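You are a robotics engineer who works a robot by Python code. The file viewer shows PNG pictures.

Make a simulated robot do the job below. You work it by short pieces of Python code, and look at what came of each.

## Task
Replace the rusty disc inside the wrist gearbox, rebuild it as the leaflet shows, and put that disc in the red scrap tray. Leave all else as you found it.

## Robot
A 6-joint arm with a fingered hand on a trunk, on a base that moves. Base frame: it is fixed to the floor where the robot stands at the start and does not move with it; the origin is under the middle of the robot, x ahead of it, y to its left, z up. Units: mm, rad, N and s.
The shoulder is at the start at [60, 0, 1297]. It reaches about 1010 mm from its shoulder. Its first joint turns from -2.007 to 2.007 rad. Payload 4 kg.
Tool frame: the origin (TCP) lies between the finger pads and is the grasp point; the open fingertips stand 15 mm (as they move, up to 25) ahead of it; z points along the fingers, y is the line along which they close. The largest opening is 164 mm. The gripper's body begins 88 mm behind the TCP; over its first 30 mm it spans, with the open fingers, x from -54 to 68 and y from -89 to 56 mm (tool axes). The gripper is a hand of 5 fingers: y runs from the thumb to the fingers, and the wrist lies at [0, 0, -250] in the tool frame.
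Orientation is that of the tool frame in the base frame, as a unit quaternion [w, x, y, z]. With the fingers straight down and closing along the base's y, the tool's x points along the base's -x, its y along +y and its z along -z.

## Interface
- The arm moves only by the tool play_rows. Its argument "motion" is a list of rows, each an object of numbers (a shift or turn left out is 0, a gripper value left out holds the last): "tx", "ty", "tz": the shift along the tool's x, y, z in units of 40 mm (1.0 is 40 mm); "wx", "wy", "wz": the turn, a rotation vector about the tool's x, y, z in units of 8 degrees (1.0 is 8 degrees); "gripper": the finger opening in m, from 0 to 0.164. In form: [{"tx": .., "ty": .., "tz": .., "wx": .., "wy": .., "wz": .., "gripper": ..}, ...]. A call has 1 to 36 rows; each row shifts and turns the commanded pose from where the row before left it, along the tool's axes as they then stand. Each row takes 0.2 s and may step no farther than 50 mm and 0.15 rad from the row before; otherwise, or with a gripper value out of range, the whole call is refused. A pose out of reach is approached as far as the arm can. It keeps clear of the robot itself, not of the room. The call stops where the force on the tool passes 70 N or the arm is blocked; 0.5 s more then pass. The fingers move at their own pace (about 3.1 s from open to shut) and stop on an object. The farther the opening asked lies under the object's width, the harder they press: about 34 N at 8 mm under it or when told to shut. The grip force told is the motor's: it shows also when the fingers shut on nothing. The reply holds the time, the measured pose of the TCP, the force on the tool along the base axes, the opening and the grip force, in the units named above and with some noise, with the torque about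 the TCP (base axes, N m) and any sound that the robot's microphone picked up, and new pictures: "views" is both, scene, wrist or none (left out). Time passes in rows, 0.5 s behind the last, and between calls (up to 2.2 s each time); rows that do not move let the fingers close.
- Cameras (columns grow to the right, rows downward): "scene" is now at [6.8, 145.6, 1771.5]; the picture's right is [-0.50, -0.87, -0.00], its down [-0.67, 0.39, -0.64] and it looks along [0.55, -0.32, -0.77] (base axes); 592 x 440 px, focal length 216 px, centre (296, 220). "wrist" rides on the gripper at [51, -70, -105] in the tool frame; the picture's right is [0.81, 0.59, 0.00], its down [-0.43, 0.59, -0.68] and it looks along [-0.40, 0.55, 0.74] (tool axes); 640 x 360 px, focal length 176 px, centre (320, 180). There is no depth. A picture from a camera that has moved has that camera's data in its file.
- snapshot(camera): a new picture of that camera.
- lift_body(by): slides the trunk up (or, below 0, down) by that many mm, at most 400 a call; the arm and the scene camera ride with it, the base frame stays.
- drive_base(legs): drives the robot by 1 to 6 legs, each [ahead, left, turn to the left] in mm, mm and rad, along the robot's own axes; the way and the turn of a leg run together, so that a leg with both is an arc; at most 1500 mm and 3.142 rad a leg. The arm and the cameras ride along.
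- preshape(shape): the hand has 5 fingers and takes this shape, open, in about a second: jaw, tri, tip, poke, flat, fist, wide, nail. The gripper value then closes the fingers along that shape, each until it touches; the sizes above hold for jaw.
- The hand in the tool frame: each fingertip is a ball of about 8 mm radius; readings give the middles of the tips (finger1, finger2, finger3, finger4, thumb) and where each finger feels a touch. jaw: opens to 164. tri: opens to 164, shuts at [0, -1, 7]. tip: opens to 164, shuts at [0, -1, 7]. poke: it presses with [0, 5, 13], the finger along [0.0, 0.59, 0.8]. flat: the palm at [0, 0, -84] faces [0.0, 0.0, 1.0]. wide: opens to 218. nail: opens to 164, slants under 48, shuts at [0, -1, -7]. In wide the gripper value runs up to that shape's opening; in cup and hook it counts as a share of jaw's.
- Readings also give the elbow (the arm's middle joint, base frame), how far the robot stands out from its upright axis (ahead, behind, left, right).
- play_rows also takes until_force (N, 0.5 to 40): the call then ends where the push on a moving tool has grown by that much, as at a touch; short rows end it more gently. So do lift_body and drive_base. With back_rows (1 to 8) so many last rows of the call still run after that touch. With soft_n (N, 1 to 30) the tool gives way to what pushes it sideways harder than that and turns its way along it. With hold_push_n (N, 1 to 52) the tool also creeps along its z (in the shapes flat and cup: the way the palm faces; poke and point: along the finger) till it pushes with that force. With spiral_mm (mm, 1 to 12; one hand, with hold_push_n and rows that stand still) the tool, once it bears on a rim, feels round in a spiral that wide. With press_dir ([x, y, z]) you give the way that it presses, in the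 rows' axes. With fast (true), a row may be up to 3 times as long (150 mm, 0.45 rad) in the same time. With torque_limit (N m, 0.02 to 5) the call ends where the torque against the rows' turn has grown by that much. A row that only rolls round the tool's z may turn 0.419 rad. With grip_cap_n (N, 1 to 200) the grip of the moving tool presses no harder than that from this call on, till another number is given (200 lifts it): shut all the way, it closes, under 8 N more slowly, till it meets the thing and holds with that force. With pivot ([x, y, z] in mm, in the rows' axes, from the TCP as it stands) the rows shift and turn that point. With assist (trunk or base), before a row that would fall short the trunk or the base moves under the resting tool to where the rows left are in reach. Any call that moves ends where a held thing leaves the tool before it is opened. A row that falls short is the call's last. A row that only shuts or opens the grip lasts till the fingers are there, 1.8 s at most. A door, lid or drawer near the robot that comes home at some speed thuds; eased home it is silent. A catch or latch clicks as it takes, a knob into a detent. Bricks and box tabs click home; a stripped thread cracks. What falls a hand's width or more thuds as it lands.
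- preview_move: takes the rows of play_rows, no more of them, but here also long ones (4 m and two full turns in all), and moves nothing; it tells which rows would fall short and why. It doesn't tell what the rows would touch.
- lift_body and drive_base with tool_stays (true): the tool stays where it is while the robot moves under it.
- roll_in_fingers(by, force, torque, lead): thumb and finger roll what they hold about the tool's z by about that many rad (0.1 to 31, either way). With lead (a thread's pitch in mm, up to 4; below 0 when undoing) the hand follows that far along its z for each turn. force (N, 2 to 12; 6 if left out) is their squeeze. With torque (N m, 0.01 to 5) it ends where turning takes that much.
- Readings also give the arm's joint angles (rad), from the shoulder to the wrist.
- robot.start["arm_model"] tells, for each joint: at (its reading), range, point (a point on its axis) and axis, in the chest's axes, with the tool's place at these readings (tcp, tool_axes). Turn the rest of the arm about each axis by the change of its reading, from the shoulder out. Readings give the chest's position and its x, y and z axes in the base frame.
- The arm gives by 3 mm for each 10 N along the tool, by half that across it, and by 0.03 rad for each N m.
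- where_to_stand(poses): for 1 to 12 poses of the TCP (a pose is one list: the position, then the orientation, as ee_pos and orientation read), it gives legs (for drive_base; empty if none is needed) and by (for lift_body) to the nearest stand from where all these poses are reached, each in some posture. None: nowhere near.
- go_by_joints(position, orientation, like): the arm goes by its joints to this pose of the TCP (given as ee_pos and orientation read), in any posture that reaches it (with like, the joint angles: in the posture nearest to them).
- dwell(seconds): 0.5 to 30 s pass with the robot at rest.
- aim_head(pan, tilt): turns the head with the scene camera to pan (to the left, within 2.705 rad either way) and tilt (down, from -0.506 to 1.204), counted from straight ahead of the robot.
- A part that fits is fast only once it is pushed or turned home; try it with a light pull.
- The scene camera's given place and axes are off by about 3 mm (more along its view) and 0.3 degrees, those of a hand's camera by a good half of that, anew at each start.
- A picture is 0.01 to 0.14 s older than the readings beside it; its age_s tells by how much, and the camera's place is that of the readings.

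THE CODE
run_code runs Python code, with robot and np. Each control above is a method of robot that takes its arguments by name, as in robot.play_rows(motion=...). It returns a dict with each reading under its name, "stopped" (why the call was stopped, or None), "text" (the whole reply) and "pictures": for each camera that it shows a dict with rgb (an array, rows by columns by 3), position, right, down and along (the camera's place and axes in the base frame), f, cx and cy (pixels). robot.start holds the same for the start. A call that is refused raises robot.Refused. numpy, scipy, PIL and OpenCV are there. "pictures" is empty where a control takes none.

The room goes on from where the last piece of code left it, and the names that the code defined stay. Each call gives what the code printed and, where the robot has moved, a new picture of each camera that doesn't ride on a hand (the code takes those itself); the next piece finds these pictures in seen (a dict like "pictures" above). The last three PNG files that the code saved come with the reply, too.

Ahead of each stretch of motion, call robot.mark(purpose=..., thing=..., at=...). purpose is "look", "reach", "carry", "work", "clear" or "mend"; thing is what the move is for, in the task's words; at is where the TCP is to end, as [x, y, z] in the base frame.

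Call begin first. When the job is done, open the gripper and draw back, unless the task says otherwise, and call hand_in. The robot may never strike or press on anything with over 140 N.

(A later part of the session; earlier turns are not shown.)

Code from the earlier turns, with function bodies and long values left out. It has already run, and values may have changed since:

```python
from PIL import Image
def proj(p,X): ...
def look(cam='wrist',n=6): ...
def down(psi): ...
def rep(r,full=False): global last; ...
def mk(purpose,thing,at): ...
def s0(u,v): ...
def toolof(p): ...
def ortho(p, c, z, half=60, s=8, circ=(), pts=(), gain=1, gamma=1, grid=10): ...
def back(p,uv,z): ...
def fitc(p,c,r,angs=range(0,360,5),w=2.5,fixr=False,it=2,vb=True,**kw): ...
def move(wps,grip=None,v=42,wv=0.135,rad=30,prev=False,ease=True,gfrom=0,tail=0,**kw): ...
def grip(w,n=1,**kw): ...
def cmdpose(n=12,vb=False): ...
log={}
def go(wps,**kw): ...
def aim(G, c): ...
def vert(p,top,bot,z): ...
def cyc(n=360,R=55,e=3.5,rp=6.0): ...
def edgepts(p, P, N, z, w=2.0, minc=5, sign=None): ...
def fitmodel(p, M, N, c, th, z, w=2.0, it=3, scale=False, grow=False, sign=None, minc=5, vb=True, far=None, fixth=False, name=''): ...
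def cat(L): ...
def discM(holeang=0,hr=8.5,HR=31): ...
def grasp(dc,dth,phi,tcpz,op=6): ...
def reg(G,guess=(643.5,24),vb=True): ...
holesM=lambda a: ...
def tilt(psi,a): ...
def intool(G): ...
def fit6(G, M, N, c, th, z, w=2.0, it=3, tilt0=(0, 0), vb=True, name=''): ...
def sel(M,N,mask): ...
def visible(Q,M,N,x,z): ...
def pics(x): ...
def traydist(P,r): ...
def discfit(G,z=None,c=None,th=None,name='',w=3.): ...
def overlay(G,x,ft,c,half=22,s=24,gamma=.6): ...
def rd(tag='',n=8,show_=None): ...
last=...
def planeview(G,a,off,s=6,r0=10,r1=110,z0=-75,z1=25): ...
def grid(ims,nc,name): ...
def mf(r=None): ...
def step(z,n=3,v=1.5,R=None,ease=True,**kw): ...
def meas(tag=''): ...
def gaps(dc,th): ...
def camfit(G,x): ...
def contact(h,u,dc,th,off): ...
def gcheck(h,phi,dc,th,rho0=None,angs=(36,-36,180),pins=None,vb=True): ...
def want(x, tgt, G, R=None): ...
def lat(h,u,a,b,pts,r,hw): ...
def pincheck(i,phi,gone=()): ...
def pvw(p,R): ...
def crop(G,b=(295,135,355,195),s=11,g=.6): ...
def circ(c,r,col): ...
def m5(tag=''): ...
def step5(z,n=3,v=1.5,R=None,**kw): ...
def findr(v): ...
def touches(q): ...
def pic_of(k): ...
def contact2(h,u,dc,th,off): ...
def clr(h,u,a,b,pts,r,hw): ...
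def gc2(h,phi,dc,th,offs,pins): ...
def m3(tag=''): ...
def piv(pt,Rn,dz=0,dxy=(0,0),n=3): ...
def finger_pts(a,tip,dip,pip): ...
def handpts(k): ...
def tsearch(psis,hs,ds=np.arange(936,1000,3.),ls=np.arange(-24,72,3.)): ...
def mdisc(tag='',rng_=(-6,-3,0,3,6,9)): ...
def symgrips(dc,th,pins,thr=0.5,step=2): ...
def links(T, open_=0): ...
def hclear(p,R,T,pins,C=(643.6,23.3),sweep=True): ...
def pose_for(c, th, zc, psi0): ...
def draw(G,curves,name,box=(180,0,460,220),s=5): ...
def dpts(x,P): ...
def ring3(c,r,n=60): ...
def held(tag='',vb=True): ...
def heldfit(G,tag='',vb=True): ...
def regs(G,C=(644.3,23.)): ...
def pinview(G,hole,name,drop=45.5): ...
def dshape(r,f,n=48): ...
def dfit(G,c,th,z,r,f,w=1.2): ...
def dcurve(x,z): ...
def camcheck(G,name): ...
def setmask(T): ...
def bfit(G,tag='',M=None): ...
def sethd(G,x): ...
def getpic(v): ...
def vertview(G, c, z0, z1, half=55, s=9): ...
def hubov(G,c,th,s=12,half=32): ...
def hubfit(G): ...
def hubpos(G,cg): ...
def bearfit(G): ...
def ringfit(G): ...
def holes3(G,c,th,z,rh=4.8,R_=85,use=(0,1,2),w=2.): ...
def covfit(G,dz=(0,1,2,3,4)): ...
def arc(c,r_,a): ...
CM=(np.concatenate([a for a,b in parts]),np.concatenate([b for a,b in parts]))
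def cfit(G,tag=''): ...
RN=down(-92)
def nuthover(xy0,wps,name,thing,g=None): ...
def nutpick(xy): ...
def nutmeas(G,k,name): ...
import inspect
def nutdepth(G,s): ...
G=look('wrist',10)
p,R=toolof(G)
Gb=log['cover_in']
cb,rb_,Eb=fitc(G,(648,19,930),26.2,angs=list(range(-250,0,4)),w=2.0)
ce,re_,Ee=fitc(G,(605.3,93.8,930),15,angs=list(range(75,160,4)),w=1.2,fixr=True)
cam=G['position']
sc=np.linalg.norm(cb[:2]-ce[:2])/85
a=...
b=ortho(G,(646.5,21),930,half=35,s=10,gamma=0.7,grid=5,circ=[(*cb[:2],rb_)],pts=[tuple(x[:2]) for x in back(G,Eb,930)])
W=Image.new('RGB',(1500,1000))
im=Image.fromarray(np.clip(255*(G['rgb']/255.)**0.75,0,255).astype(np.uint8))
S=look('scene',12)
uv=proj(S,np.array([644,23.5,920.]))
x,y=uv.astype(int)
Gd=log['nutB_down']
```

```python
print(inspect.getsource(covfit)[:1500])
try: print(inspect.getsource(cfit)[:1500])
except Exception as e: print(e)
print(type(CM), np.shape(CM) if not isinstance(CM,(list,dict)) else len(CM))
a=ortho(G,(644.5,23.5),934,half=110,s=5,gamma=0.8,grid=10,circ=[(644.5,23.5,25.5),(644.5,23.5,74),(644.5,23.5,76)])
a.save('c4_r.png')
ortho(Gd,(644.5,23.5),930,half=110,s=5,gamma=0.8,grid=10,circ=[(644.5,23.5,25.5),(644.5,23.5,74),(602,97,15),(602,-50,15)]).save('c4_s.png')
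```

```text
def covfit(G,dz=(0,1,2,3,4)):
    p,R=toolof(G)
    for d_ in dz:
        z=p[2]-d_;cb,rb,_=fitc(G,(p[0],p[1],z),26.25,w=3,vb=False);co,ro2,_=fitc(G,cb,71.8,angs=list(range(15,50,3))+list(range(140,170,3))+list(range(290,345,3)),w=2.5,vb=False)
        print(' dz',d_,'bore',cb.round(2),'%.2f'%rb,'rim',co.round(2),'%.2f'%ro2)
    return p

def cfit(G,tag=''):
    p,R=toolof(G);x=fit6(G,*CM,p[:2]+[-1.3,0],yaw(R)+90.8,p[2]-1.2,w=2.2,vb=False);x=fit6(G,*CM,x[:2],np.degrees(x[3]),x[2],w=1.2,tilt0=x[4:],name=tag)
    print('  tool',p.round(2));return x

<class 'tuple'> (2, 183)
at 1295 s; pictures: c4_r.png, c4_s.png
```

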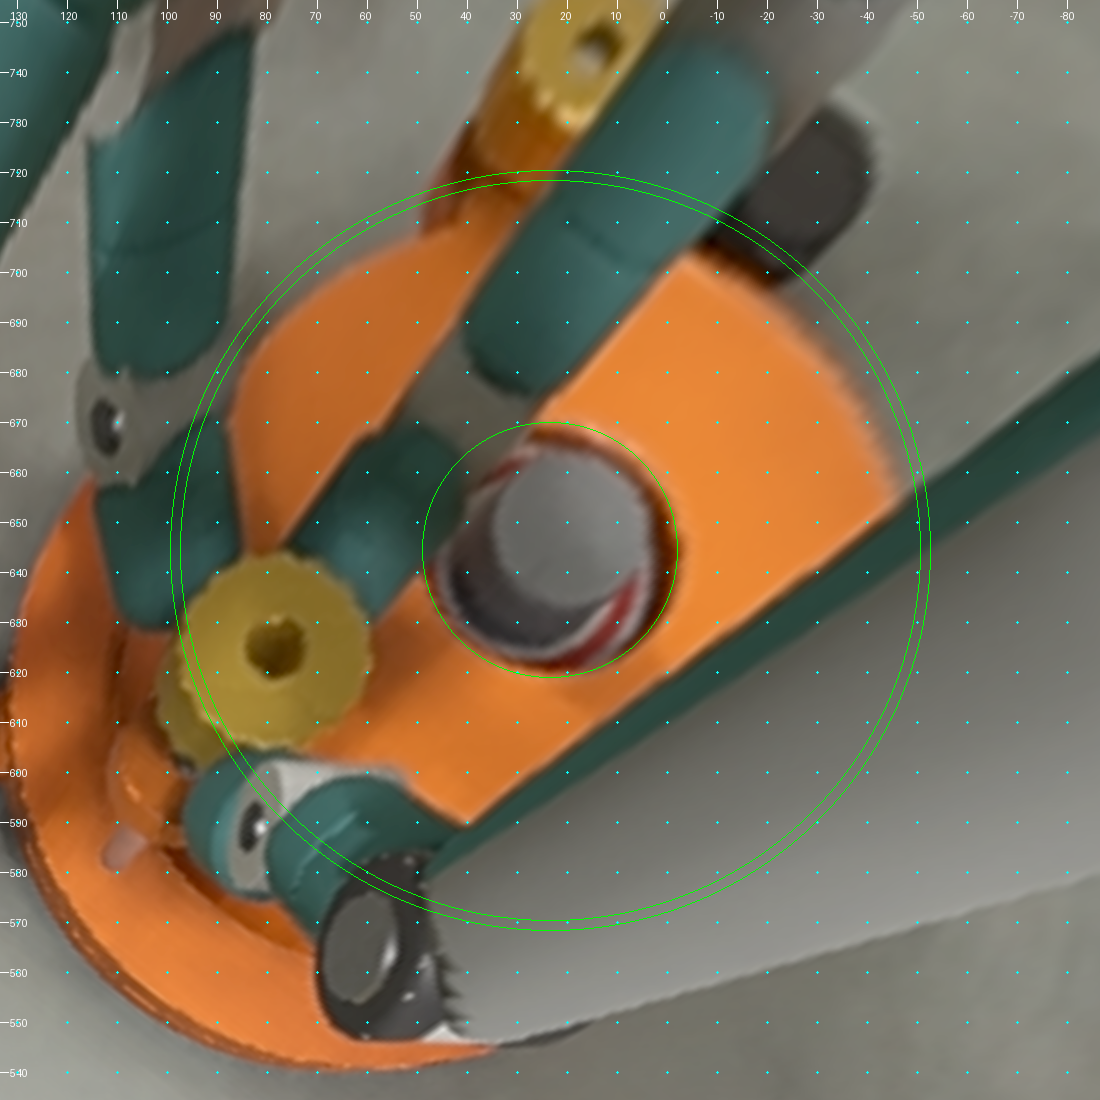

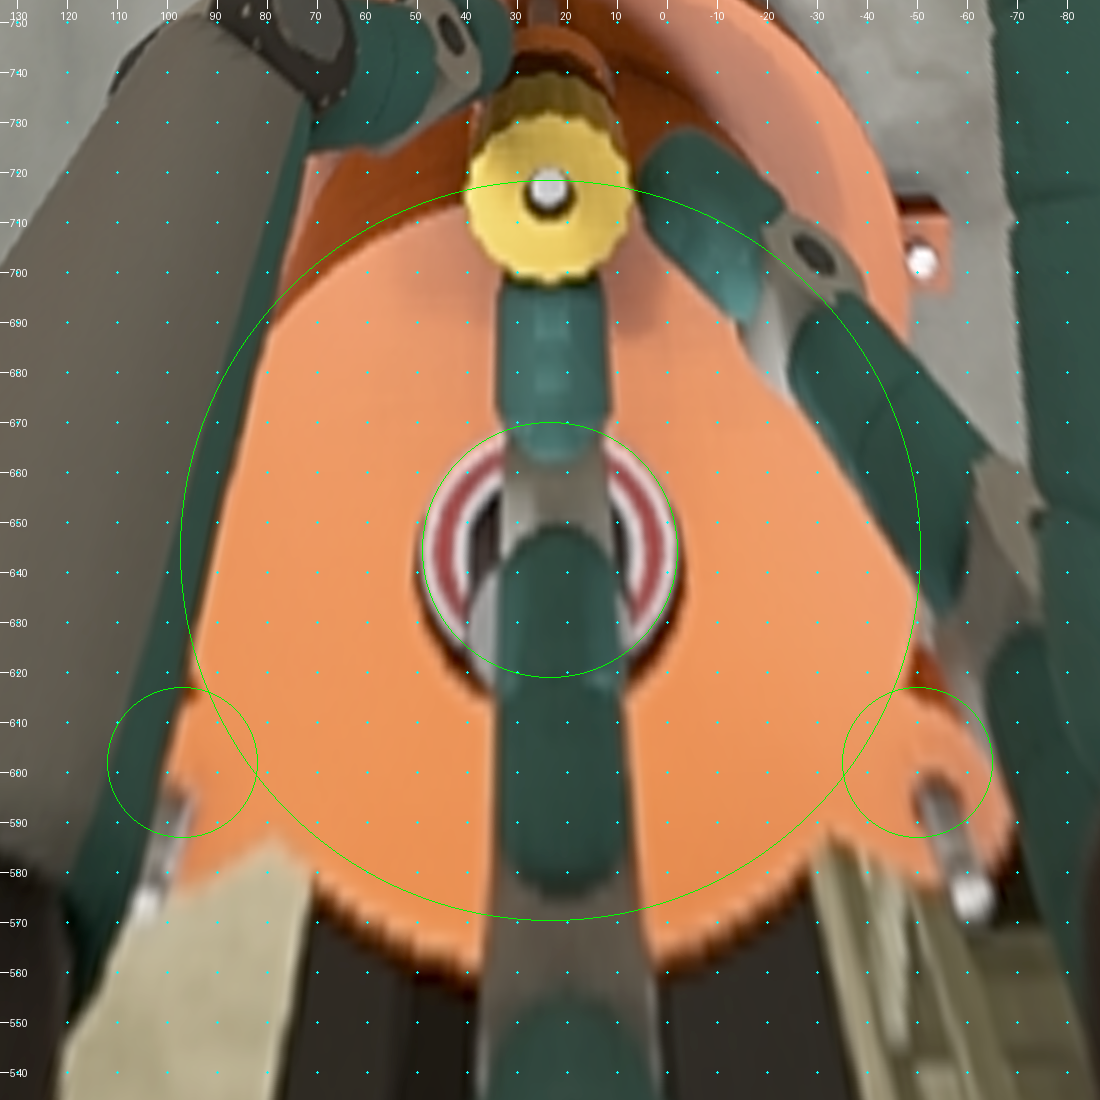

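```python
print(last['fingertips'])
q=robot.snapshot(camera='wrist');print(q.keys());print(q['text'])
# stud tip at L in this picture
ortho(G,(602,97),942,half=20,s=18,gamma=0.7,pts=[p[:2]],grid=5,circ=[(602,96.5,3.3)]).save('c4_t.png')
for k in ['nutL_set','nutB_off','cap_grip']: print(k,log[k] if not isinstance(log[k],dict) else {a:log[k][a] for a in ('fingertips','grip_width','ee_pos') if a in log[k]})
```

```text
[[88.7, -29.3, 4.9], [11.3, 15.6, 5.8], [-12.0, 15.9, 6.1], [-89.4, -28.9, 5.1], [-0.5, -19.6, 6.7]]
dict_keys(['stopped', 'text', 'taken', 'pictures'])
taken
nutL_set ((array([795.52952854, 230.98227034, 879.2       ]), array([[ 0.03841966,  0.99925949,  0.00209998],
       [ 0.99925423, -0.03841116, -0.00394619],
       [-0.00386261,  0.00225002, -0.99999001]])), (array([794.84571131, 231.68885584, 879.27910266]), array([[ 3.55745112e-02,  9.99366731e-01, -7.68675640e-04],
       [ 9.99366917e-01, -3.55741369e-02,  4.95313659e-04],
       [ 4.67655020e-04, -7.85809546e-04, -9.99999582e-01]])), [[94.7, -30.9, 2.7], [10.6, 16.6, 6.4], [-11.1, 16.2, 6.6], [-89.1, -28.9, 4.8], [0.7, -19.1, 6.9]])
nutB_off ((array([730.95644435,  24.98652574, 957.8       ]), array([[-0.52675216, -0.84992247, -0.01280426],
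       [-0.84977809,  0.52690172, -0.01586741],
       [ 0.02023265,  0.00252258, -0.99979212]])), (array([730.19581986,  26.13651594, 958.75483059]), array([[-0.5252749 , -0.85087124, -0.01021832],
       [-0.85074782,  0.52537321, -0.01453026],
       [ 0.01773181,  0.00106083, -0.99984222]])), [[89.6, -29.1, 4.9], [12.0, 16.0, 6.3], [-11.8, 17.1, 7.3], [-89.1, -29.2, 6.0], [0.4, -20.3, 6.0]], {'position': array([ 763.92340238,  -53.49659142, 1064.5       ]), 'right': array([-0.92582074, -0.37743192,  0.0172    ]), 'down': array([-0.2695142 ,  0.69175217,  0.67      ]), 'along': array([-0.26484896,  0.61561706, -0.7422    ]), 'f': 175.8, 'cx': 320.0, 'cy': 180.0, 'age_s': 0.041, 'rgb': array([[[186,  40,  31],
        [185,  40,  31],
        [185,  40,  31],
        ...,
        [143, 143, 135],
        [145, 145, 136],
        [144, 144, 136]],

       [[186,  40,  31],
        [186,  40,  32],
        [186,  41,  32],
        ...,
        [143, 142, 135],
        [143, 143, 135],
        [143, 143, 135]],

       [[186,  40,  31],
        [186,  40,  31],
        [185,  40,  31],
        ...,
        [143, 142, 135],
        [143, 143, 135],
        [143, 143, 135]],

       ...,

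       [[221, 214, 201],
        [223, 214, 200],
        [221, 208, 192],
        ...,
        [ 99,  92,  80],
        [ 99,  92,  80],
        [100,  92,  80]],

       [[223, 213, 199],
        [207, 193, 176],
        [185, 162, 139],
        ...,
        [ 99,  92,  79],
        [100,  92,  80],
        [ 99,  92,  80]],

       [[185, 172, 157],
        [170, 149, 128],
        [173, 139, 109],
        ...,
        [ 99,  92,  80],
        [ 99,  92,  80],
        [ 99,  91,  80]]], shape=(360, 640, 3), dtype=uint8)})
cap_grip ((array([644.57761872,  23.72221408, 946.1       ]), array([[ 0.03564816,  0.99936373, -0.00115656],
       [ 0.999363  , -0.03565002, -0.00163131],
       [-0.0016715 , -0.00109767, -0.999998  ]])), (array([643.73177858,  24.02766181, 945.1186878 ]), array([[ 3.54408400e-02,  9.99371249e-01,  1.02602002e-03],
       [ 9.99371674e-01, -3.54412812e-02,  4.15052534e-04],
       [ 4.51155033e-04,  1.01066553e-03, -9.99999388e-01]])), [[95.8, -30.9, 2.5], [16.5, 22.4, 5.5], [-15.3, 21.3, 5.1], [-97.5, -31.4, 0.8], [-0.3, -25.2, 5.7]], {'position': array([ 576.96470508,   75.76165978, 1051.        ]), 'right': array([6.16420416e-01, 7.87478610e-01, 4.00000000e-04]), 'down': array([ 0.57897135, -0.45350003,  0.6776    ]), 'along': array([ 0.53380158, -0.41737646, -0.7355    ]), 'f': 175.8, 'cx': 320.0, 'cy': 180.0, 'age_s': 0.048, 'rgb': array([[[166, 154, 120],
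        [166, 154, 120],
        [167, 155, 121],
        ...,
        [ 62,  63,  63],
        [ 62,  63,  63],
        [ 62,  63,  63]],

       [[167, 155, 121],
        [167, 155, 120],
        [167, 155, 120],
        ...,
        [ 62,  63,  64],
        [ 63,  64,  64],
        [ 61,  63,  63]],

       [[168, 156, 122],
        [167, 156, 121],
        [166, 155, 120],
        ...,
        [ 63,  64,  64],
        [ 61,  63,  63],
        [ 60,  62,  61]],

       ...,

       [[ 24,  21,  15],
        [ 24,  21,  15],
        [ 24,  21,  15],
        ...,
        [189, 183, 172],
        [181, 175, 165],
        [168, 161, 152]],

       [[ 24,  21,  16],
        [ 23,  21,  15],
        [ 24,  22,  16],
        ...,
        [176, 169, 159],
        [169, 162, 153],
        [160, 153, 144]],

       [[ 23,  21,  15],
        [ 23,  20,  15],
        [ 24,  21,  16],
        ...,
        [202, 194, 185],
        [199, 192, 183],
        [179, 172, 163]]], shape=(360, 640, 3), dtype=uint8)})
at 1295 s; pictures: c4_t.png
```

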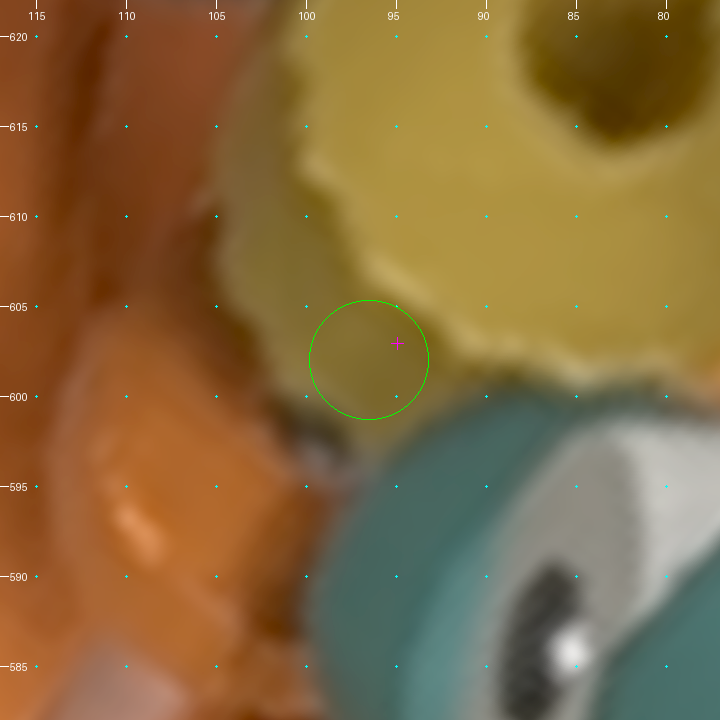

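```python
xy=(601.4,98.4)
r=move([((*xy,960),RN)],v=4,ease=False,tail=1)
G=look('wrist',10);p,R=toolof(G);print(p)
def bossfit(G):
    c,rr,_=fitc(G,(644.6,23.6,938.5),14.8,w=2.2)
    return c
cb=bossfit(G)
c,rr,_=fitc(G,(p[0],p[1],p[2]+0.3),14.7,w=2.5)
a=ortho(G,(644.5,23.5),938.5,half=25,s=14,gamma=0.8,grid=5,circ=[(*cb[:2],14.8)])
b=ortho(G,(595,102),930,half=25,s=14,gamma=0.7,pts=[p[:2]],grid=5)
W=Image.new('RGB',(1400,700));W.paste(a,(0,0));W.paste(b,(700,0));W.save('c4_u.png');print(G['position'])
```

```text
t 1295.9 p [601.   98.1 958.5] yaw -92.2 z [ 0.    -0.003 -1.   ] F [0.3 0.4 0.4] M [-0.    0.01 -0.04] w 27.6 gf 9.7 stop None
    touch: [-, [8.9, 11.4, 5.8], [-8.0, 11.1, 7.0], -, [-0.2, -15.3, 5.8]]
    joints allow a turn about the tool's z of: [2.618, -3.316]
    stops so far: 2, the hardest at 117 N
[600.67481357  97.05792594 958.05327266]
circle [644.56  24.06 938.5 ] r 15.87 n 72 med res 0.60 inl 33
circle [600.59  97.25 958.35] r 14.80 n 72 med res 0.23 inl 60
[ 532.19934678  150.91645135 1063.9       ]
at 1296 s; pictures: scene, c4_u.png
```

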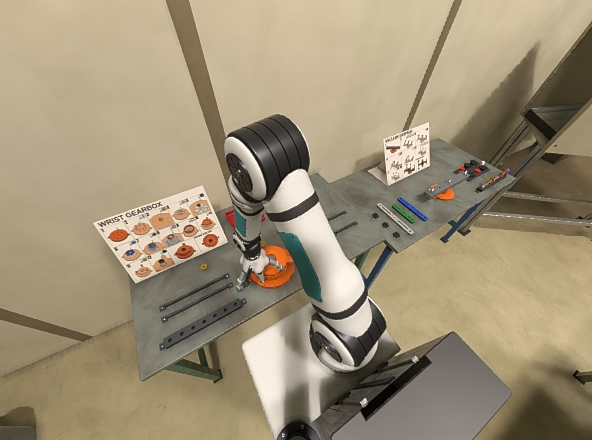

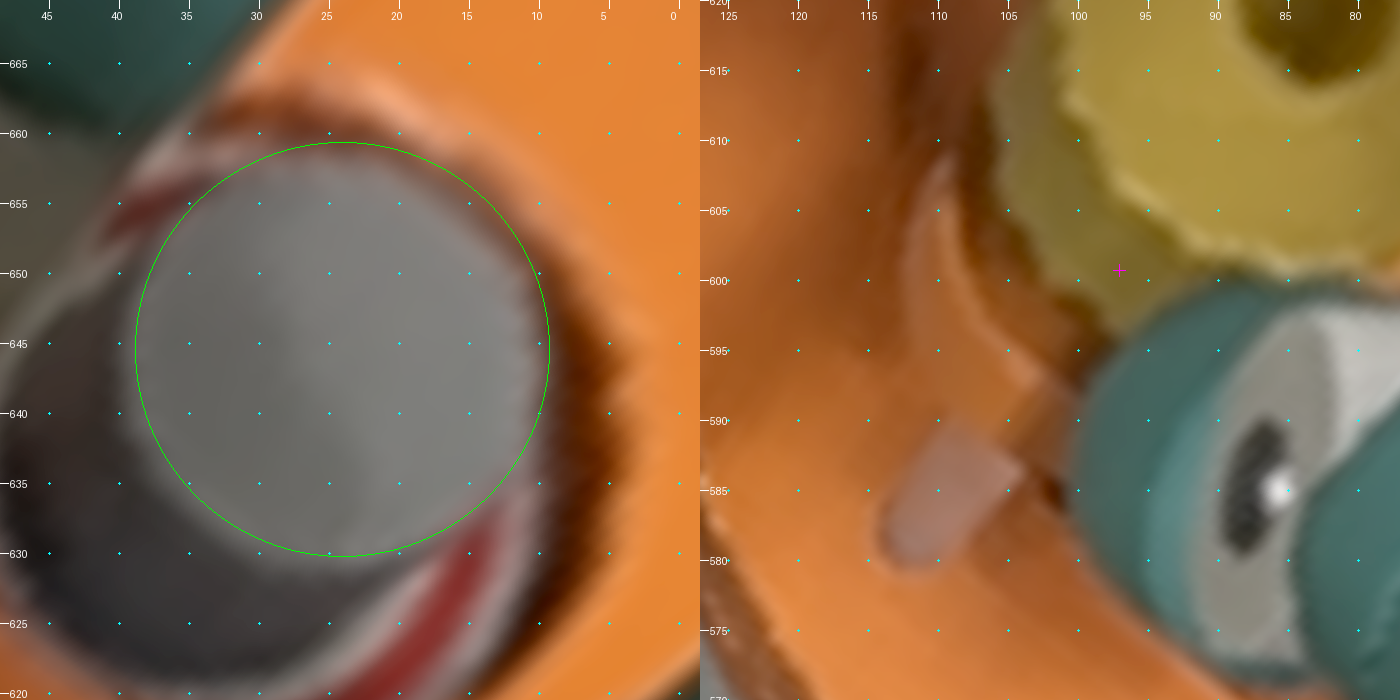

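```python
xy=(601.7,98.3)
r=move([((*xy,951),RN)],v=2,ease=False,until_force=2.2);print(touches(r), r['fingertips'])
G=look('wrist',10);p,R=toolof(G);print(p);cmdpose(vb=True)
c,rr,_=fitc(G,(p[0],p[1],p[2]+0.3),14.7,w=2.5)
a=ortho(G,p[:2],p[2]+0.3,half=25,s=14,gamma=0.6,grid=5,pts=[p[:2]])
b=ortho(G,(595,102),930,half=25,s=14,gamma=0.7,pts=[p[:2]],grid=5)
W=Image.new('RGB',(1400,700));W.paste(a,(0,0));W.paste(b,(700,0));W.save('c4_v.png')
```

```text
t 1297.7 p [601.4  98.2 951.3] yaw -92.2 z [ 0.    -0.003 -1.   ] F [-1.   0.1  0.4] M [0.   0.   0.01] w 26.3 gf 9.5 stop stopped in row 5: the force on the tool changed by as much as was asked; the commanded pose now lies on the row's line, as far along as the tool got
    touch: [-, [8.4, 11.0, 4.7], [-8.2, 11.1, 5.8], -, [0.1, -15.0, 3.9]]
    joints allow a turn about the tool's z of: [2.618, -3.316]
    stops so far: 2, the hardest at 117 N
    stopped in row 5: the force on the tool changed by as much as was asked; the commanded pose now lies on the row's line, as far along as the tool got
[None, [8.4, 11.0, 4.7], [-8.2, 11.1, 5.8], None, [0.1, -15.0, 3.9]] [[88.7, -29.3, 4.9], [10.0, 12.7, 3.4], [-9.8, 13.3, 4.3], [-89.4, -28.9, 5.1], [0.3, -16.9, 3.8]]
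[602.18770143  96.15486765 951.31701905]
  cmd [601.81  97.65 951.41] yaw -92.0 [-3.e-04  9.e-04 -1.e+00] meas-cmd [-0.4  0.6 -0.1]
circle [600.3   96.24 951.62] r 14.26 n 72 med res 0.60 inl 34
at 1300 s; pictures: scene, c4_v.png
```

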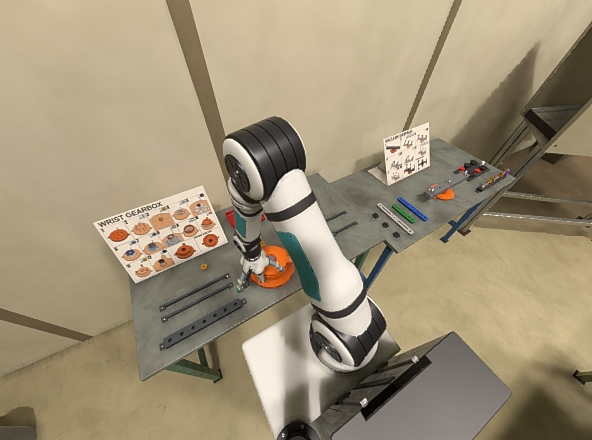

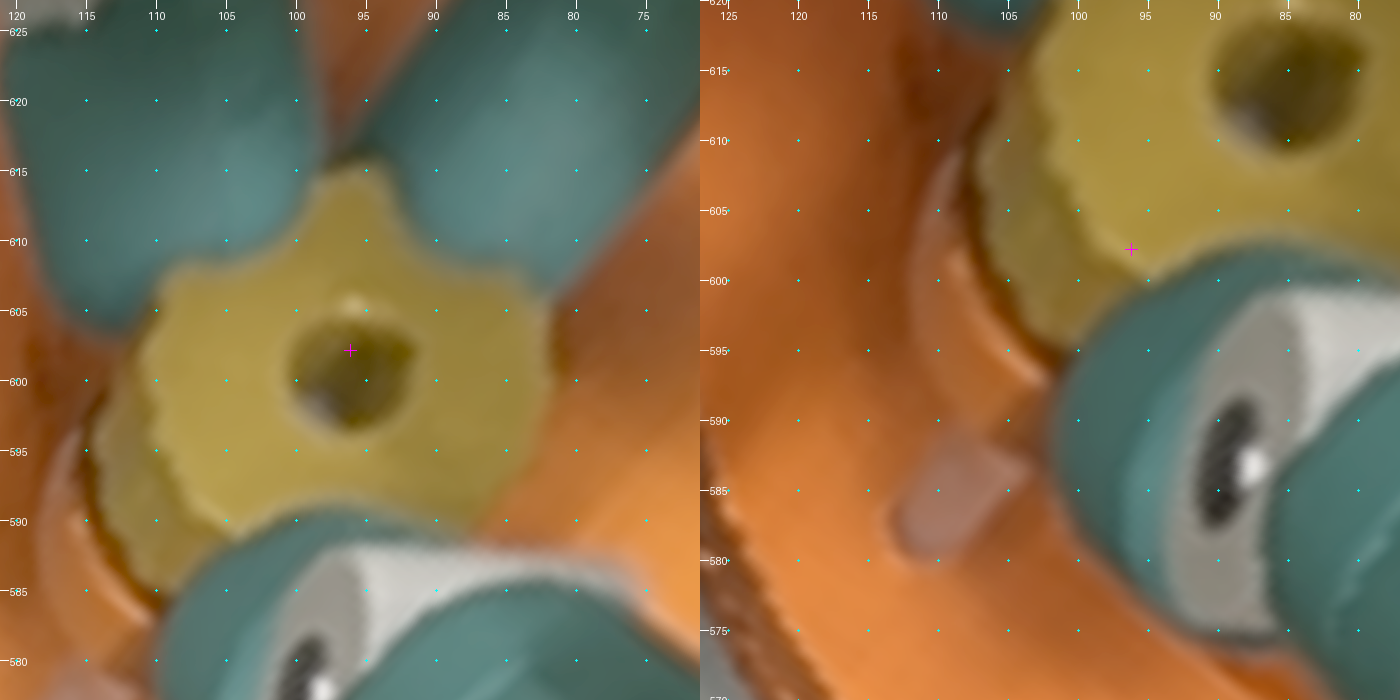

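```python
r=rep(robot.dwell(seconds=0.5));print(r['fingertips'])
G=look('wrist',10);p,R=toolof(G);print(p)
im=Image.fromarray(np.clip(255*(G['rgb']/255.)**0.7,0,255).astype(np.uint8))
im.crop((250,110,390,240)).resize((1120,1040),Image.BICUBIC).save('c4_w.png')
```

```text
t 1303.3 p [601.6  98.1 951.4] yaw -92.2 z [ 0.    -0.003 -1.   ] F [-0.6  0.6 -0.2] M [ 0.01 -0.01  0.02] w 25.5 gf 9.4 stop None
    mean force: [-0.51, 0.68, -0.09]
    touch: [-, [8.9, 9.5, 3.8], [-8.6, 11.1, 4.9], -, [-0.3, -14.7, 4.4]]
    stops so far: 2, the hardest at 117 N
[[88.7, -29.3, 4.9], [10.0, 12.7, 3.4], [-9.9, 13.2, 5.5], [-89.4, -28.9, 5.1], [-0.2, -16.7, 5.2]]
[602.25896688  96.05796514 951.28833871]
at 1304 s; pictures: scene, c4_w.png
```

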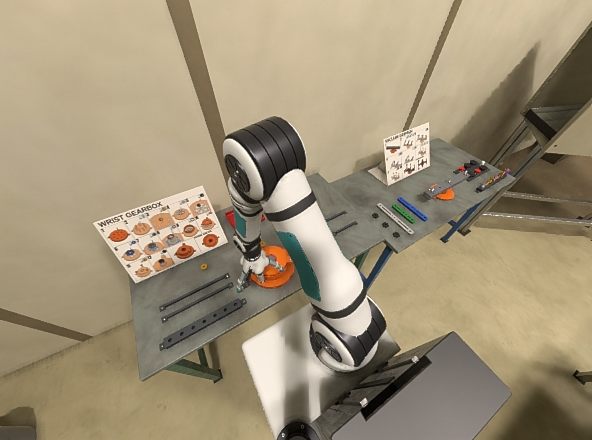

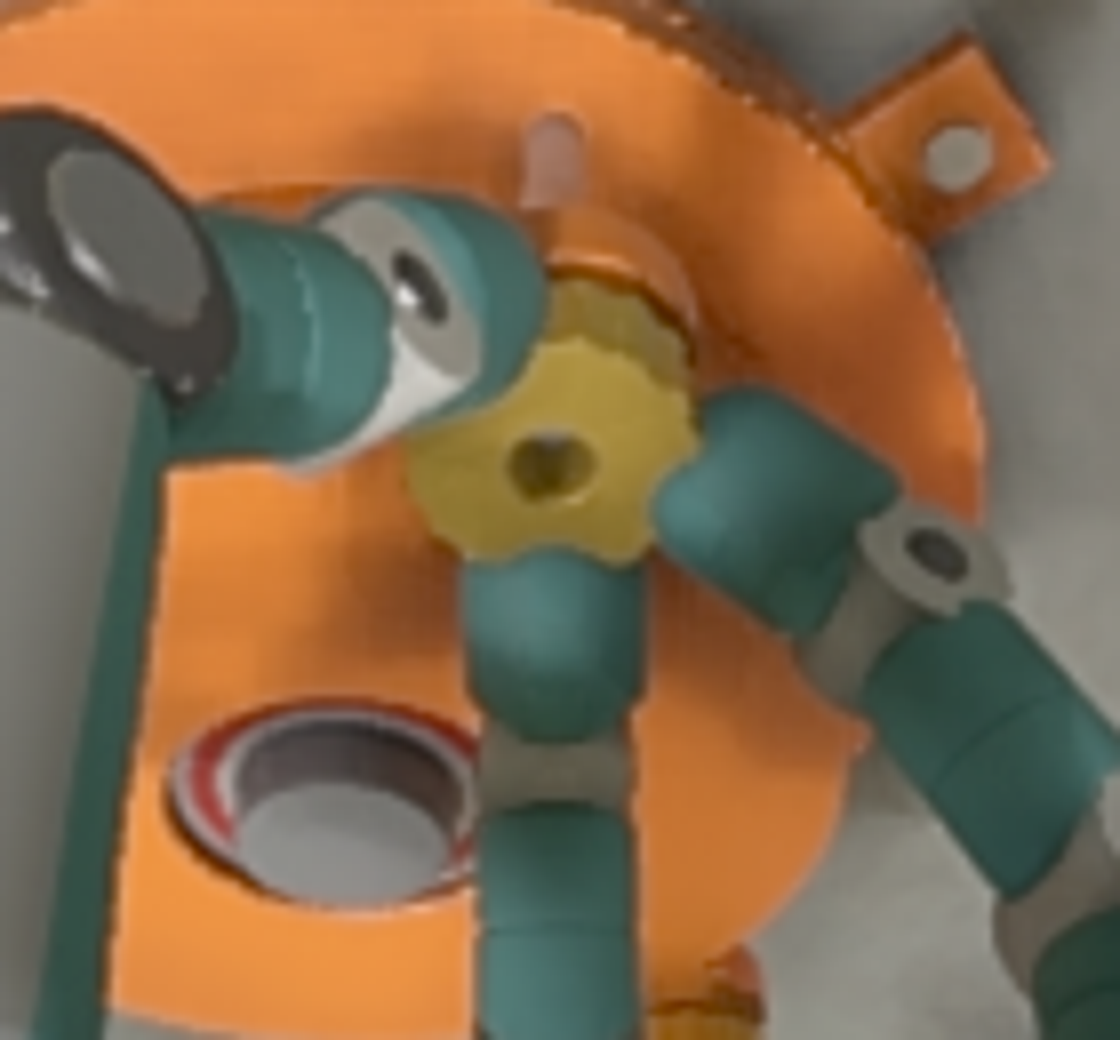

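```python
pc,Rc=cmdpose(vb=True)
mk('clear','second thumb nut',(pc[0],pc[1],975))
r=grip(48,1,grip_cap_n=200);print(r['fingertips'],touches(r))
r=go([((pc[0],pc[1],966),Rc)],v=8,ease=False);print(touches(r))
XB=(729.6,25.0)
mk('mend','first thumb nut',(*XB,947))
r=go([((pc[0]+5,pc[1]-3,978),RN),((XB[0]-8,XB[1]+5,978),down(-140)),((*XB,962),down(-145))],v=28,wv=.145,rad=15,tail=2)
G=look('wrist',10);p,R=toolof(G);print(p,r['fingertips'])
c,rr,_=fitc(G,(729.5,24.3,943.6),14.5,w=2.5);c2,r2,_=fitc(G,c,4.4,angs=range(0,360,10),w=1.2)
xy=aim(G,c)
log['B_before_back']=G
ortho(G,(670,24),932,half=95,s=6,gamma=0.8,grid=10,pts=[p[:2]],circ=[(644.5,23.5,26),(602,97,15),(602,-50,15)]).save('c4_x.png')
```

```text
cmd [601.72  97.73 952.26] yaw -91.9 [-6.0e-04 -2.1e-03 -1.0e+00] meas-cmd [-0.1  0.4 -0.9]
t 1309.1 p [601.7  98.  951.3] yaw -92.2 z [ 0.    -0.003 -1.   ] F [ 0.1 -1.4 -0.9] M [-0.01 -0.01 -0.01] w 47.9 gf 0.1 stop None
    mean force: [-0.2, 0.28, 0.48]
    joints allow a turn about the tool's z of: [2.618, -3.316]
    stops so far: 2, the hardest at 117 N
  tips centre [601.72  97.43] dia 46.6 z [944.9 944.5 945.4]
[[112.8, -36.9, -10.6], [19.0, 24.5, 6.4], [-19.3, 25.1, 6.9], [-111.0, -35.9, -9.0], [0.2, -31.2, 5.9]] [None, None, None, None, None]
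t 1309.9 p [601.2  98.  966.3] yaw -92.2 z [ 0.002 -0.004 -1.   ] F [-0.3 -0.2  0. ] M [0.   0.   0.01] w 47.9 gf 0.0 stop None
    joints allow a turn about the tool's z of: [2.618, -3.316]
    stops so far: 2, the hardest at 117 N
[None, None, None, None, None]
t 1312.2 p [729.8  23.5 962. ] yaw -145.0 z [-0.002  0.004 -1.   ] F [-1.   0.6  0.6] M [ 0.04 -0.01  0.01] w 47.9 gf 0.1 stop None
    mean force: [0.11, 0.48, -0.15]
    joints allow a turn about the tool's z of: [1.92, -4.014]
    stops so far: 2, the hardest at 117 N
[728.01115605  22.30270752 962.42976898] [[112.8, -36.9, -10.6], [19.0, 24.5, 6.4], [-19.3, 25.1, 6.9], [-113.4, -35.3, -10.5], [0.2, -31.2, 5.9]]
circle [729.05  21.82 943.6 ] r 14.47 n 72 med res 0.27 inl 56
circle [728.7   21.61 943.6 ] r 4.24 n 36 med res 0.18 inl 29
  off [ 1.04 -0.48] aim [730.45  24.19] camz-cmdz 0.2
at 1312 s; pictures: scene, c4_x.png
```

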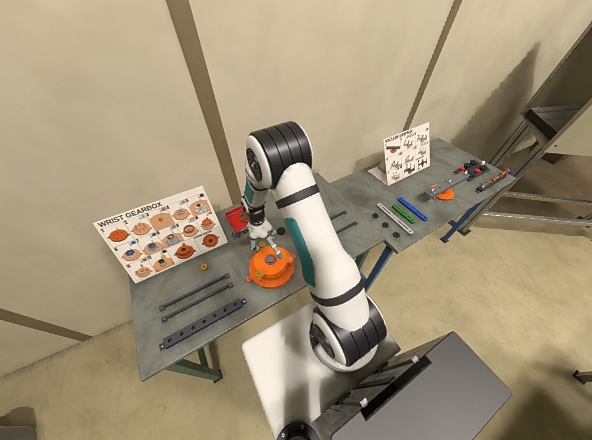

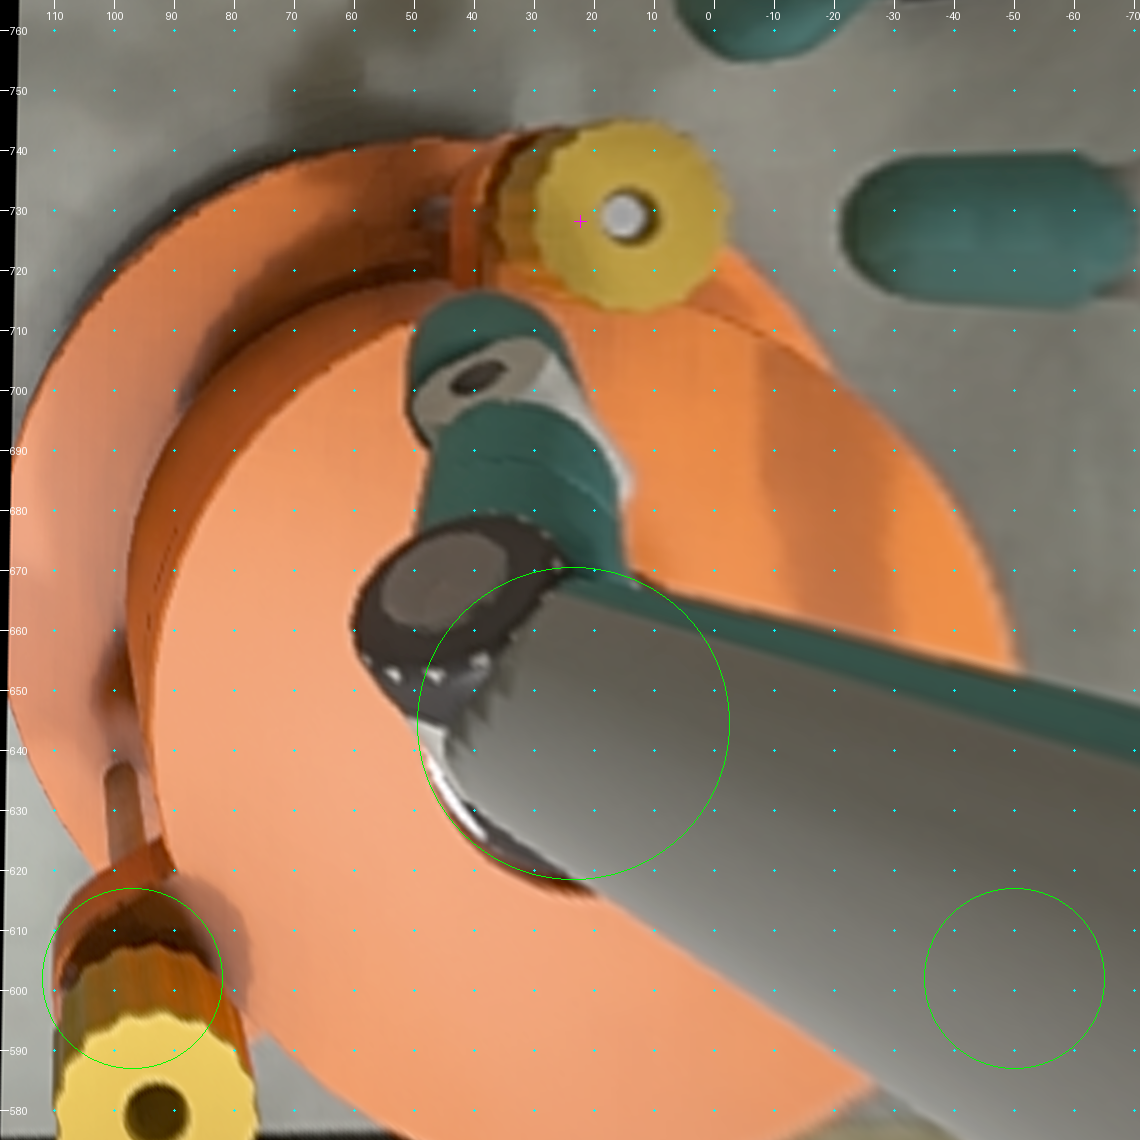

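```python
def rollrows(deg,step=22.):
    # deg>0: yaw psi grows (anticlockwise from above)
    n=int(np.ceil(abs(deg)/step));return [{'wz':-deg/n/8}]*n
XB=(730.2,24.5)
r=move([((*XB,947.3),down(-145))],v=8,ease=False,grip=42);print(touches(r),r['fingertips'])
r=rep(robot.play_rows(motion=[{'gripper':0.018},{'tx':0}]+rollrows(112,16),grip_cap_n=20));print(r['fingertips'])
G=look('wrist',8);p,R=toolof(G)
ortho(G,(670,24),932,half=95,s=6,gamma=0.8,grid=10,pts=[p[:2]],circ=[(644.5,23.5,26),(602,97,15),(602,-50,15)]).save('c4_y.png')
```

```text
t 1313.1 p [729.1  24.3 948.4] yaw -144.8 z [-0.002  0.004 -1.   ] F [-0.1 -0.1  0.3] M [ 0.    0.   -0.01] w 41.7 gf 0.2 stop None
    joints allow a turn about the tool's z of: [1.92, -4.014]
    stops so far: 2, the hardest at 117 N
[None, None, None, None, None] [[109.3, -35.1, -6.6], [15.4, 19.7, 5.0], [-15.0, 20.4, 4.4], [-111.0, -36.3, -9.4], [0.3, -25.7, 4.9]]
t 1315.9 p [731.3  24.1 947.9] yaw -33.0 z [ 0.  0. -1.] F [-0.1  1.9 -0.3] M [ 0.02  0.02 -0.03] w 27.4 gf 20.4 stop None
    touch: [-, [8.8, 11.5, 6.0], [-8.5, 10.7, 4.7], -, [-0.4, -13.7, 5.3]]
    joints allow a turn about the tool's z of: [3.84, -1.92]
    stops so far: 2, the hardest at 117 N
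[[89.4, -29.1, 4.7], [11.4, 15.6, 6.3], [-11.7, 15.9, 5.6], [-92.3, -29.9, 4.0], [0.0, -19.6, 5.5]]
at 1316 s; pictures: scene, c4_y.png
```

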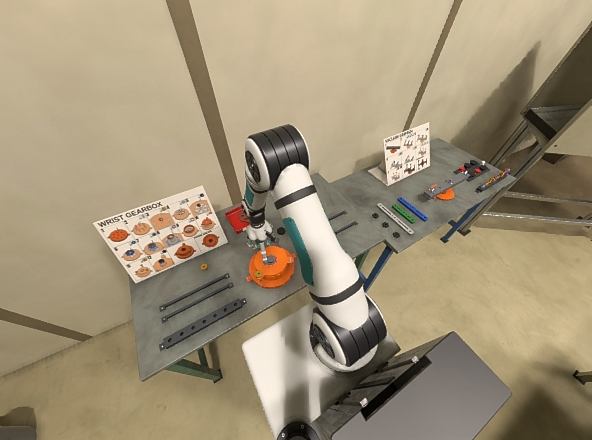

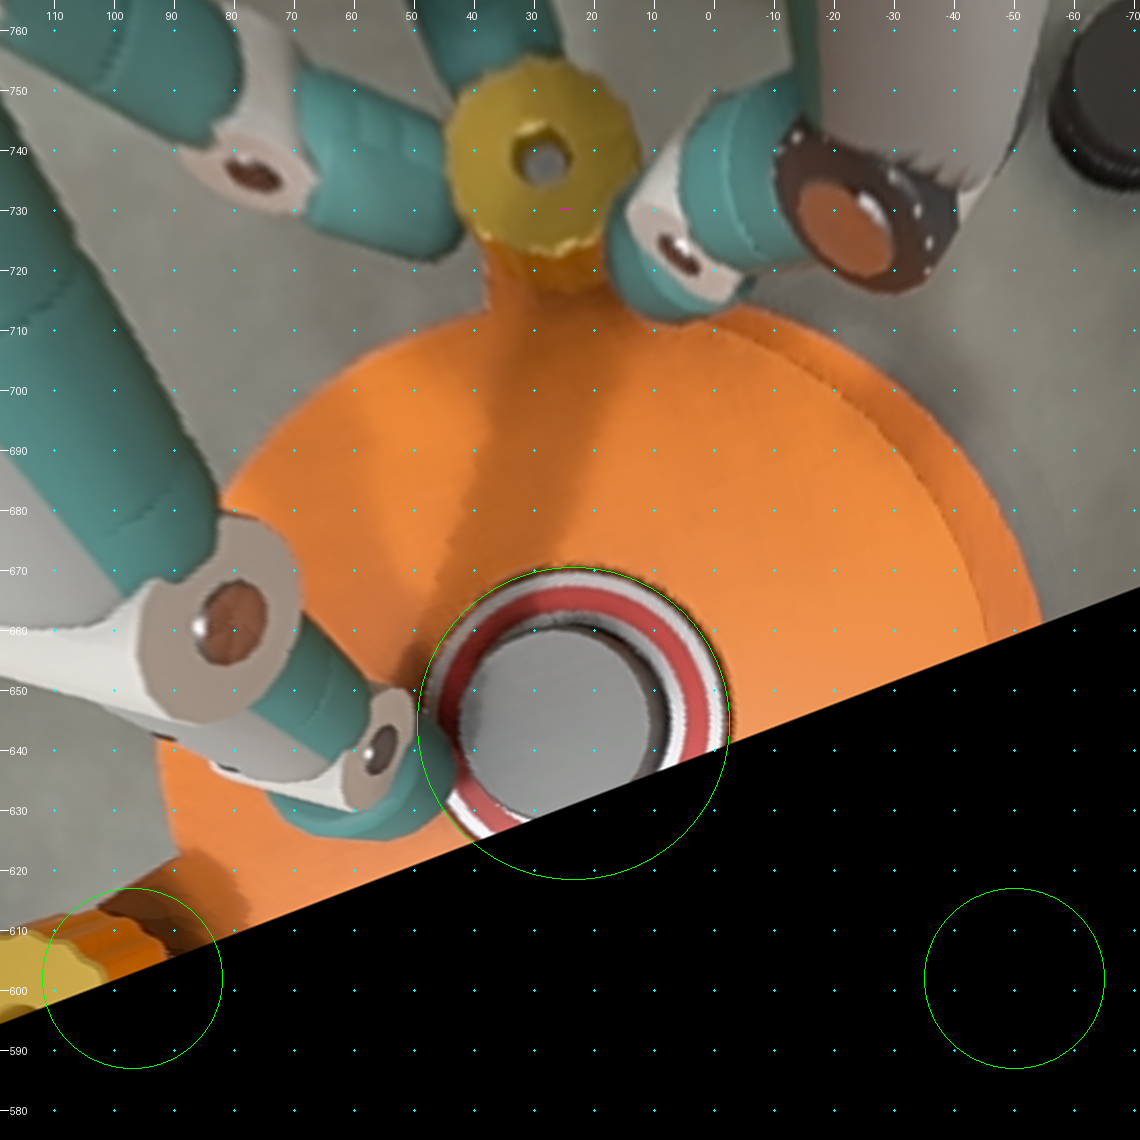

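```python
r=rep(robot.play_rows(motion=[{'gripper':0.042}]+rollrows(-112,20),grip_cap_n=200));print(r['fingertips'])
G=look('wrist',10);p,R=toolof(G);print(p,G['position'])
def earview(G,name=None):
    return ortho(G,(606,93),930,half=25,s=10,gamma=0.7,grid=5,circ=[(602,96.3,15)])
W=Image.new('RGB',(1500,1000))
G0=log['B_before_back']
W.paste(earview(G0),(0,0));W.paste(earview(G),(500,0))
W.paste(ortho(G0,(729,23),943.6,half=25,s=10,grid=5),(0,500));W.paste(ortho(G,(729,23),943.6,half=25,s=10,grid=5),(500,500))
W.paste(ortho(G0,(590,40),930,half=50,s=5,grid=10,circ=[(644,23,71.8)]),(1000,0));W.paste(ortho(G,(590,40),930,half=50,s=5,grid=10,circ=[(644,23,71.8)]),(1000,500))
W.save('c4_z.png')
nutdepth(G0,(729,22));nutdepth(G,(729,22))
```

```text
t 1318.8 p [732.5  25.5 947. ] yaw -145.3 z [ 0.003 -0.001 -1.   ] F [0.4 0.3 0. ] M [ 0.03 -0.01 -0.01] w 43.1 gf 0.0 stop None
    joints allow a turn about the tool's z of: [1.92, -4.014]
    stops so far: 2, the hardest at 117 N
[[112.2, -35.1, -11.8], [16.9, 24.3, 6.3], [-17.4, 24.4, 5.8], [-113.3, -37.0, -10.9], [-0.6, -29.2, 7.6]]
[729.890866    24.59628066 946.2284598 ] [ 731.49388428  111.42610671 1052.3       ]
circle [729.03  22.33 944.3 ] r 14.40 n 72 med res 0.29 inl 57
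circle [728.72  22.15 944.3 ] r 4.27 n 36 med res 0.17 inl 31
circle [729.    23.52 944.3 ] r 3.03 n 36 med res 0.05 inl 36
stud tip below nut top 1.97
circle [728.97  24.17 944.3 ] r 14.77 n 72 med res 0.25 inl 56
circle [728.56  24.21 944.3 ] r 4.38 n 36 med res 0.15 inl 30
circle [729.04  25.96 944.3 ] r 2.89 n 36 med res 0.10 inl 36
stud tip below nut top 2.18
at 1319 s; pictures: scene, c4_z.png
```

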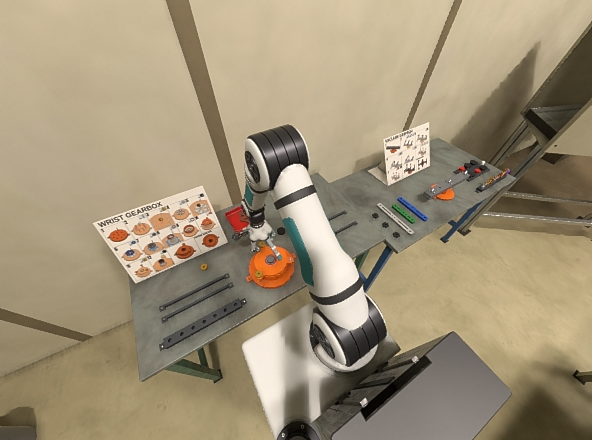

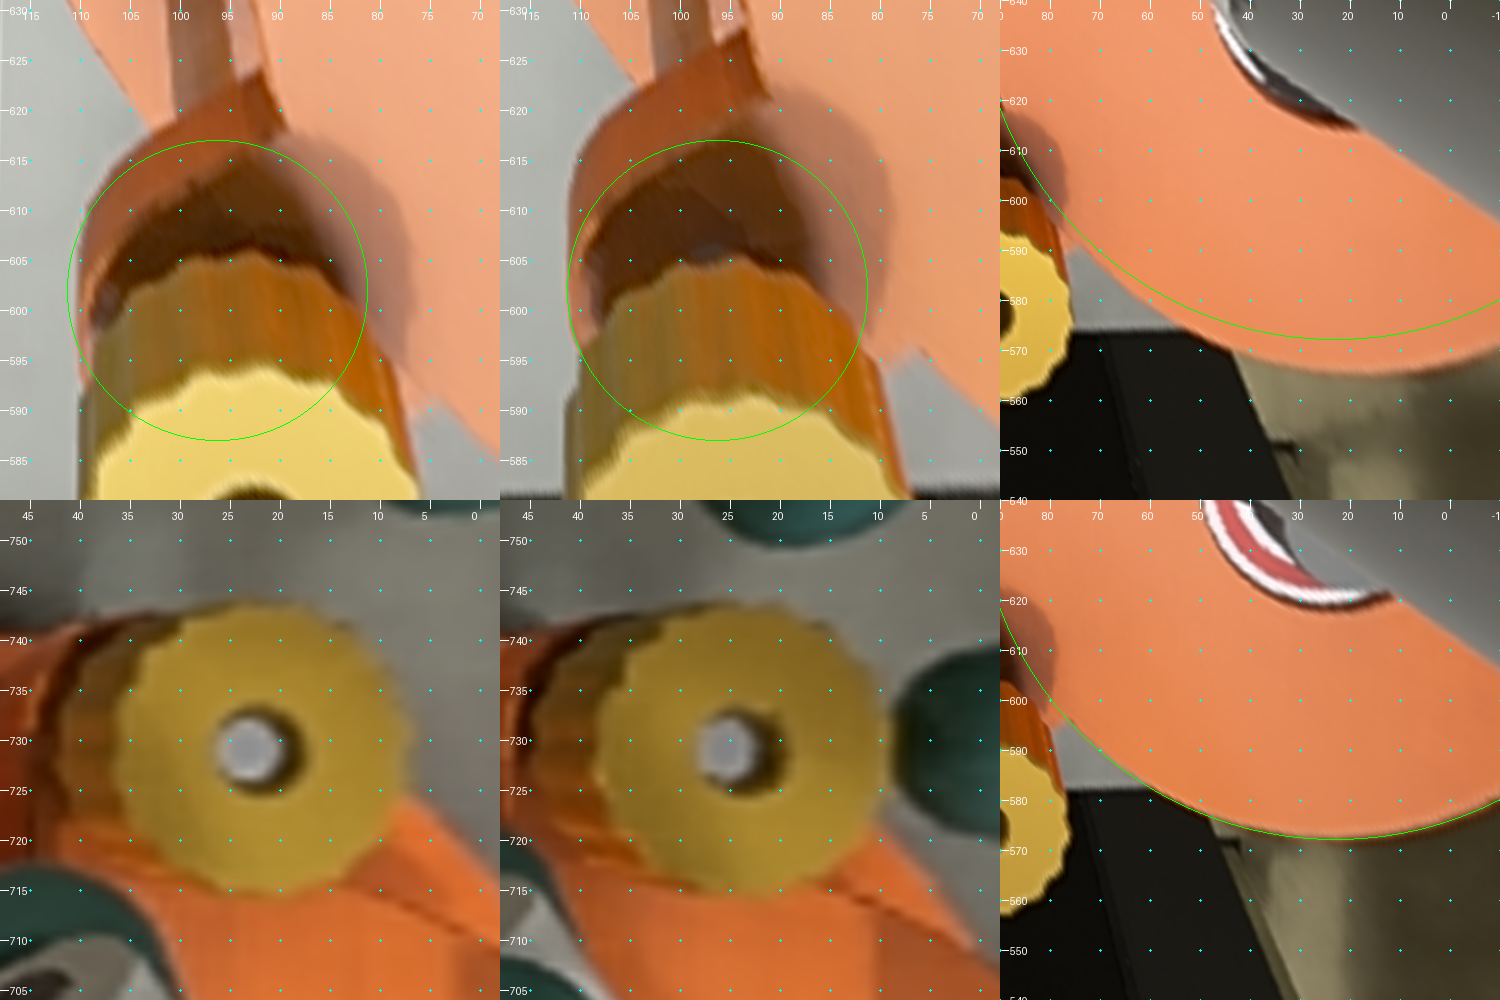

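```python
pc,Rc=cmdpose(vb=True)
XL=(601.8,97.8)
mk('reach','second thumb nut',(*XL,954.5))
r=go([((pc[0],pc[1],964),Rc),((pc[0]-10,pc[1]+6,980),down(-138)),((XL[0]+8,XL[1]-5,981),down(-82)),((*XL,970),down(-78))],v=26,wv=.145,rad=12,tail=2,grip=46)
G=look('wrist',10);p,R=toolof(G);print(p,r['fingertips'])
for z in (951.5,952.5):
    c,rr,_=fitc(G,(602,96.5,z),14.5,w=3);c2,r2,_=fitc(G,c,4.3,angs=range(0,360,10),w=1.2)
xy=aim(G,c)
log['L_hover']=G
ortho(G,(630,60),930,half=80,s=7,gamma=0.8,grid=10,pts=[p[:2]],circ=[(644.5,23.5,26),(602,96.5,15),(644.5,23.5,71.8)]).save('c5_a.png')
```

```text
cmd [730.26  24.99 947.67] yaw -145.1 [-6.e-04 -0.e+00 -1.e+00] meas-cmd [ 2.2  0.5 -0.7]
t 1321.6 p [601.9  95.9 970.3] yaw -78.1 z [ 0.003 -0.004 -1.   ] F [-0.4  0.5 -0.5] M [ 0.02  0.03 -0.02] w 45.4 gf 0.0 stop None
    mean force: [0.33, 0.05, -0.14]
    joints allow a turn about the tool's z of: [2.967, -2.967]
    stops so far: 2, the hardest at 117 N
[600.9371566   95.90709587 968.47758182] [[112.2, -35.1, -11.8], [18.7, 24.7, 5.8], [-18.1, 24.5, 6.1], [-113.3, -37.0, -10.9], [-0.3, -31.5, 6.9]]
circle [599.74  96.04 951.5 ] r 14.31 n 72 med res 0.22 inl 60
circle [599.75  96.12 951.5 ] r 4.25 n 36 med res 0.14 inl 36
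circle [599.11  96.36 952.5 ] r 14.21 n 72 med res 0.21 inl 61
circle [599.12  96.41 952.5 ] r 4.22 n 36 med res 0.14 inl 36
  off [-1.83  0.45] aim [600.42  98.04] camz-cmdz -0.8
at 1322 s; pictures: scene, c5_a.png
```

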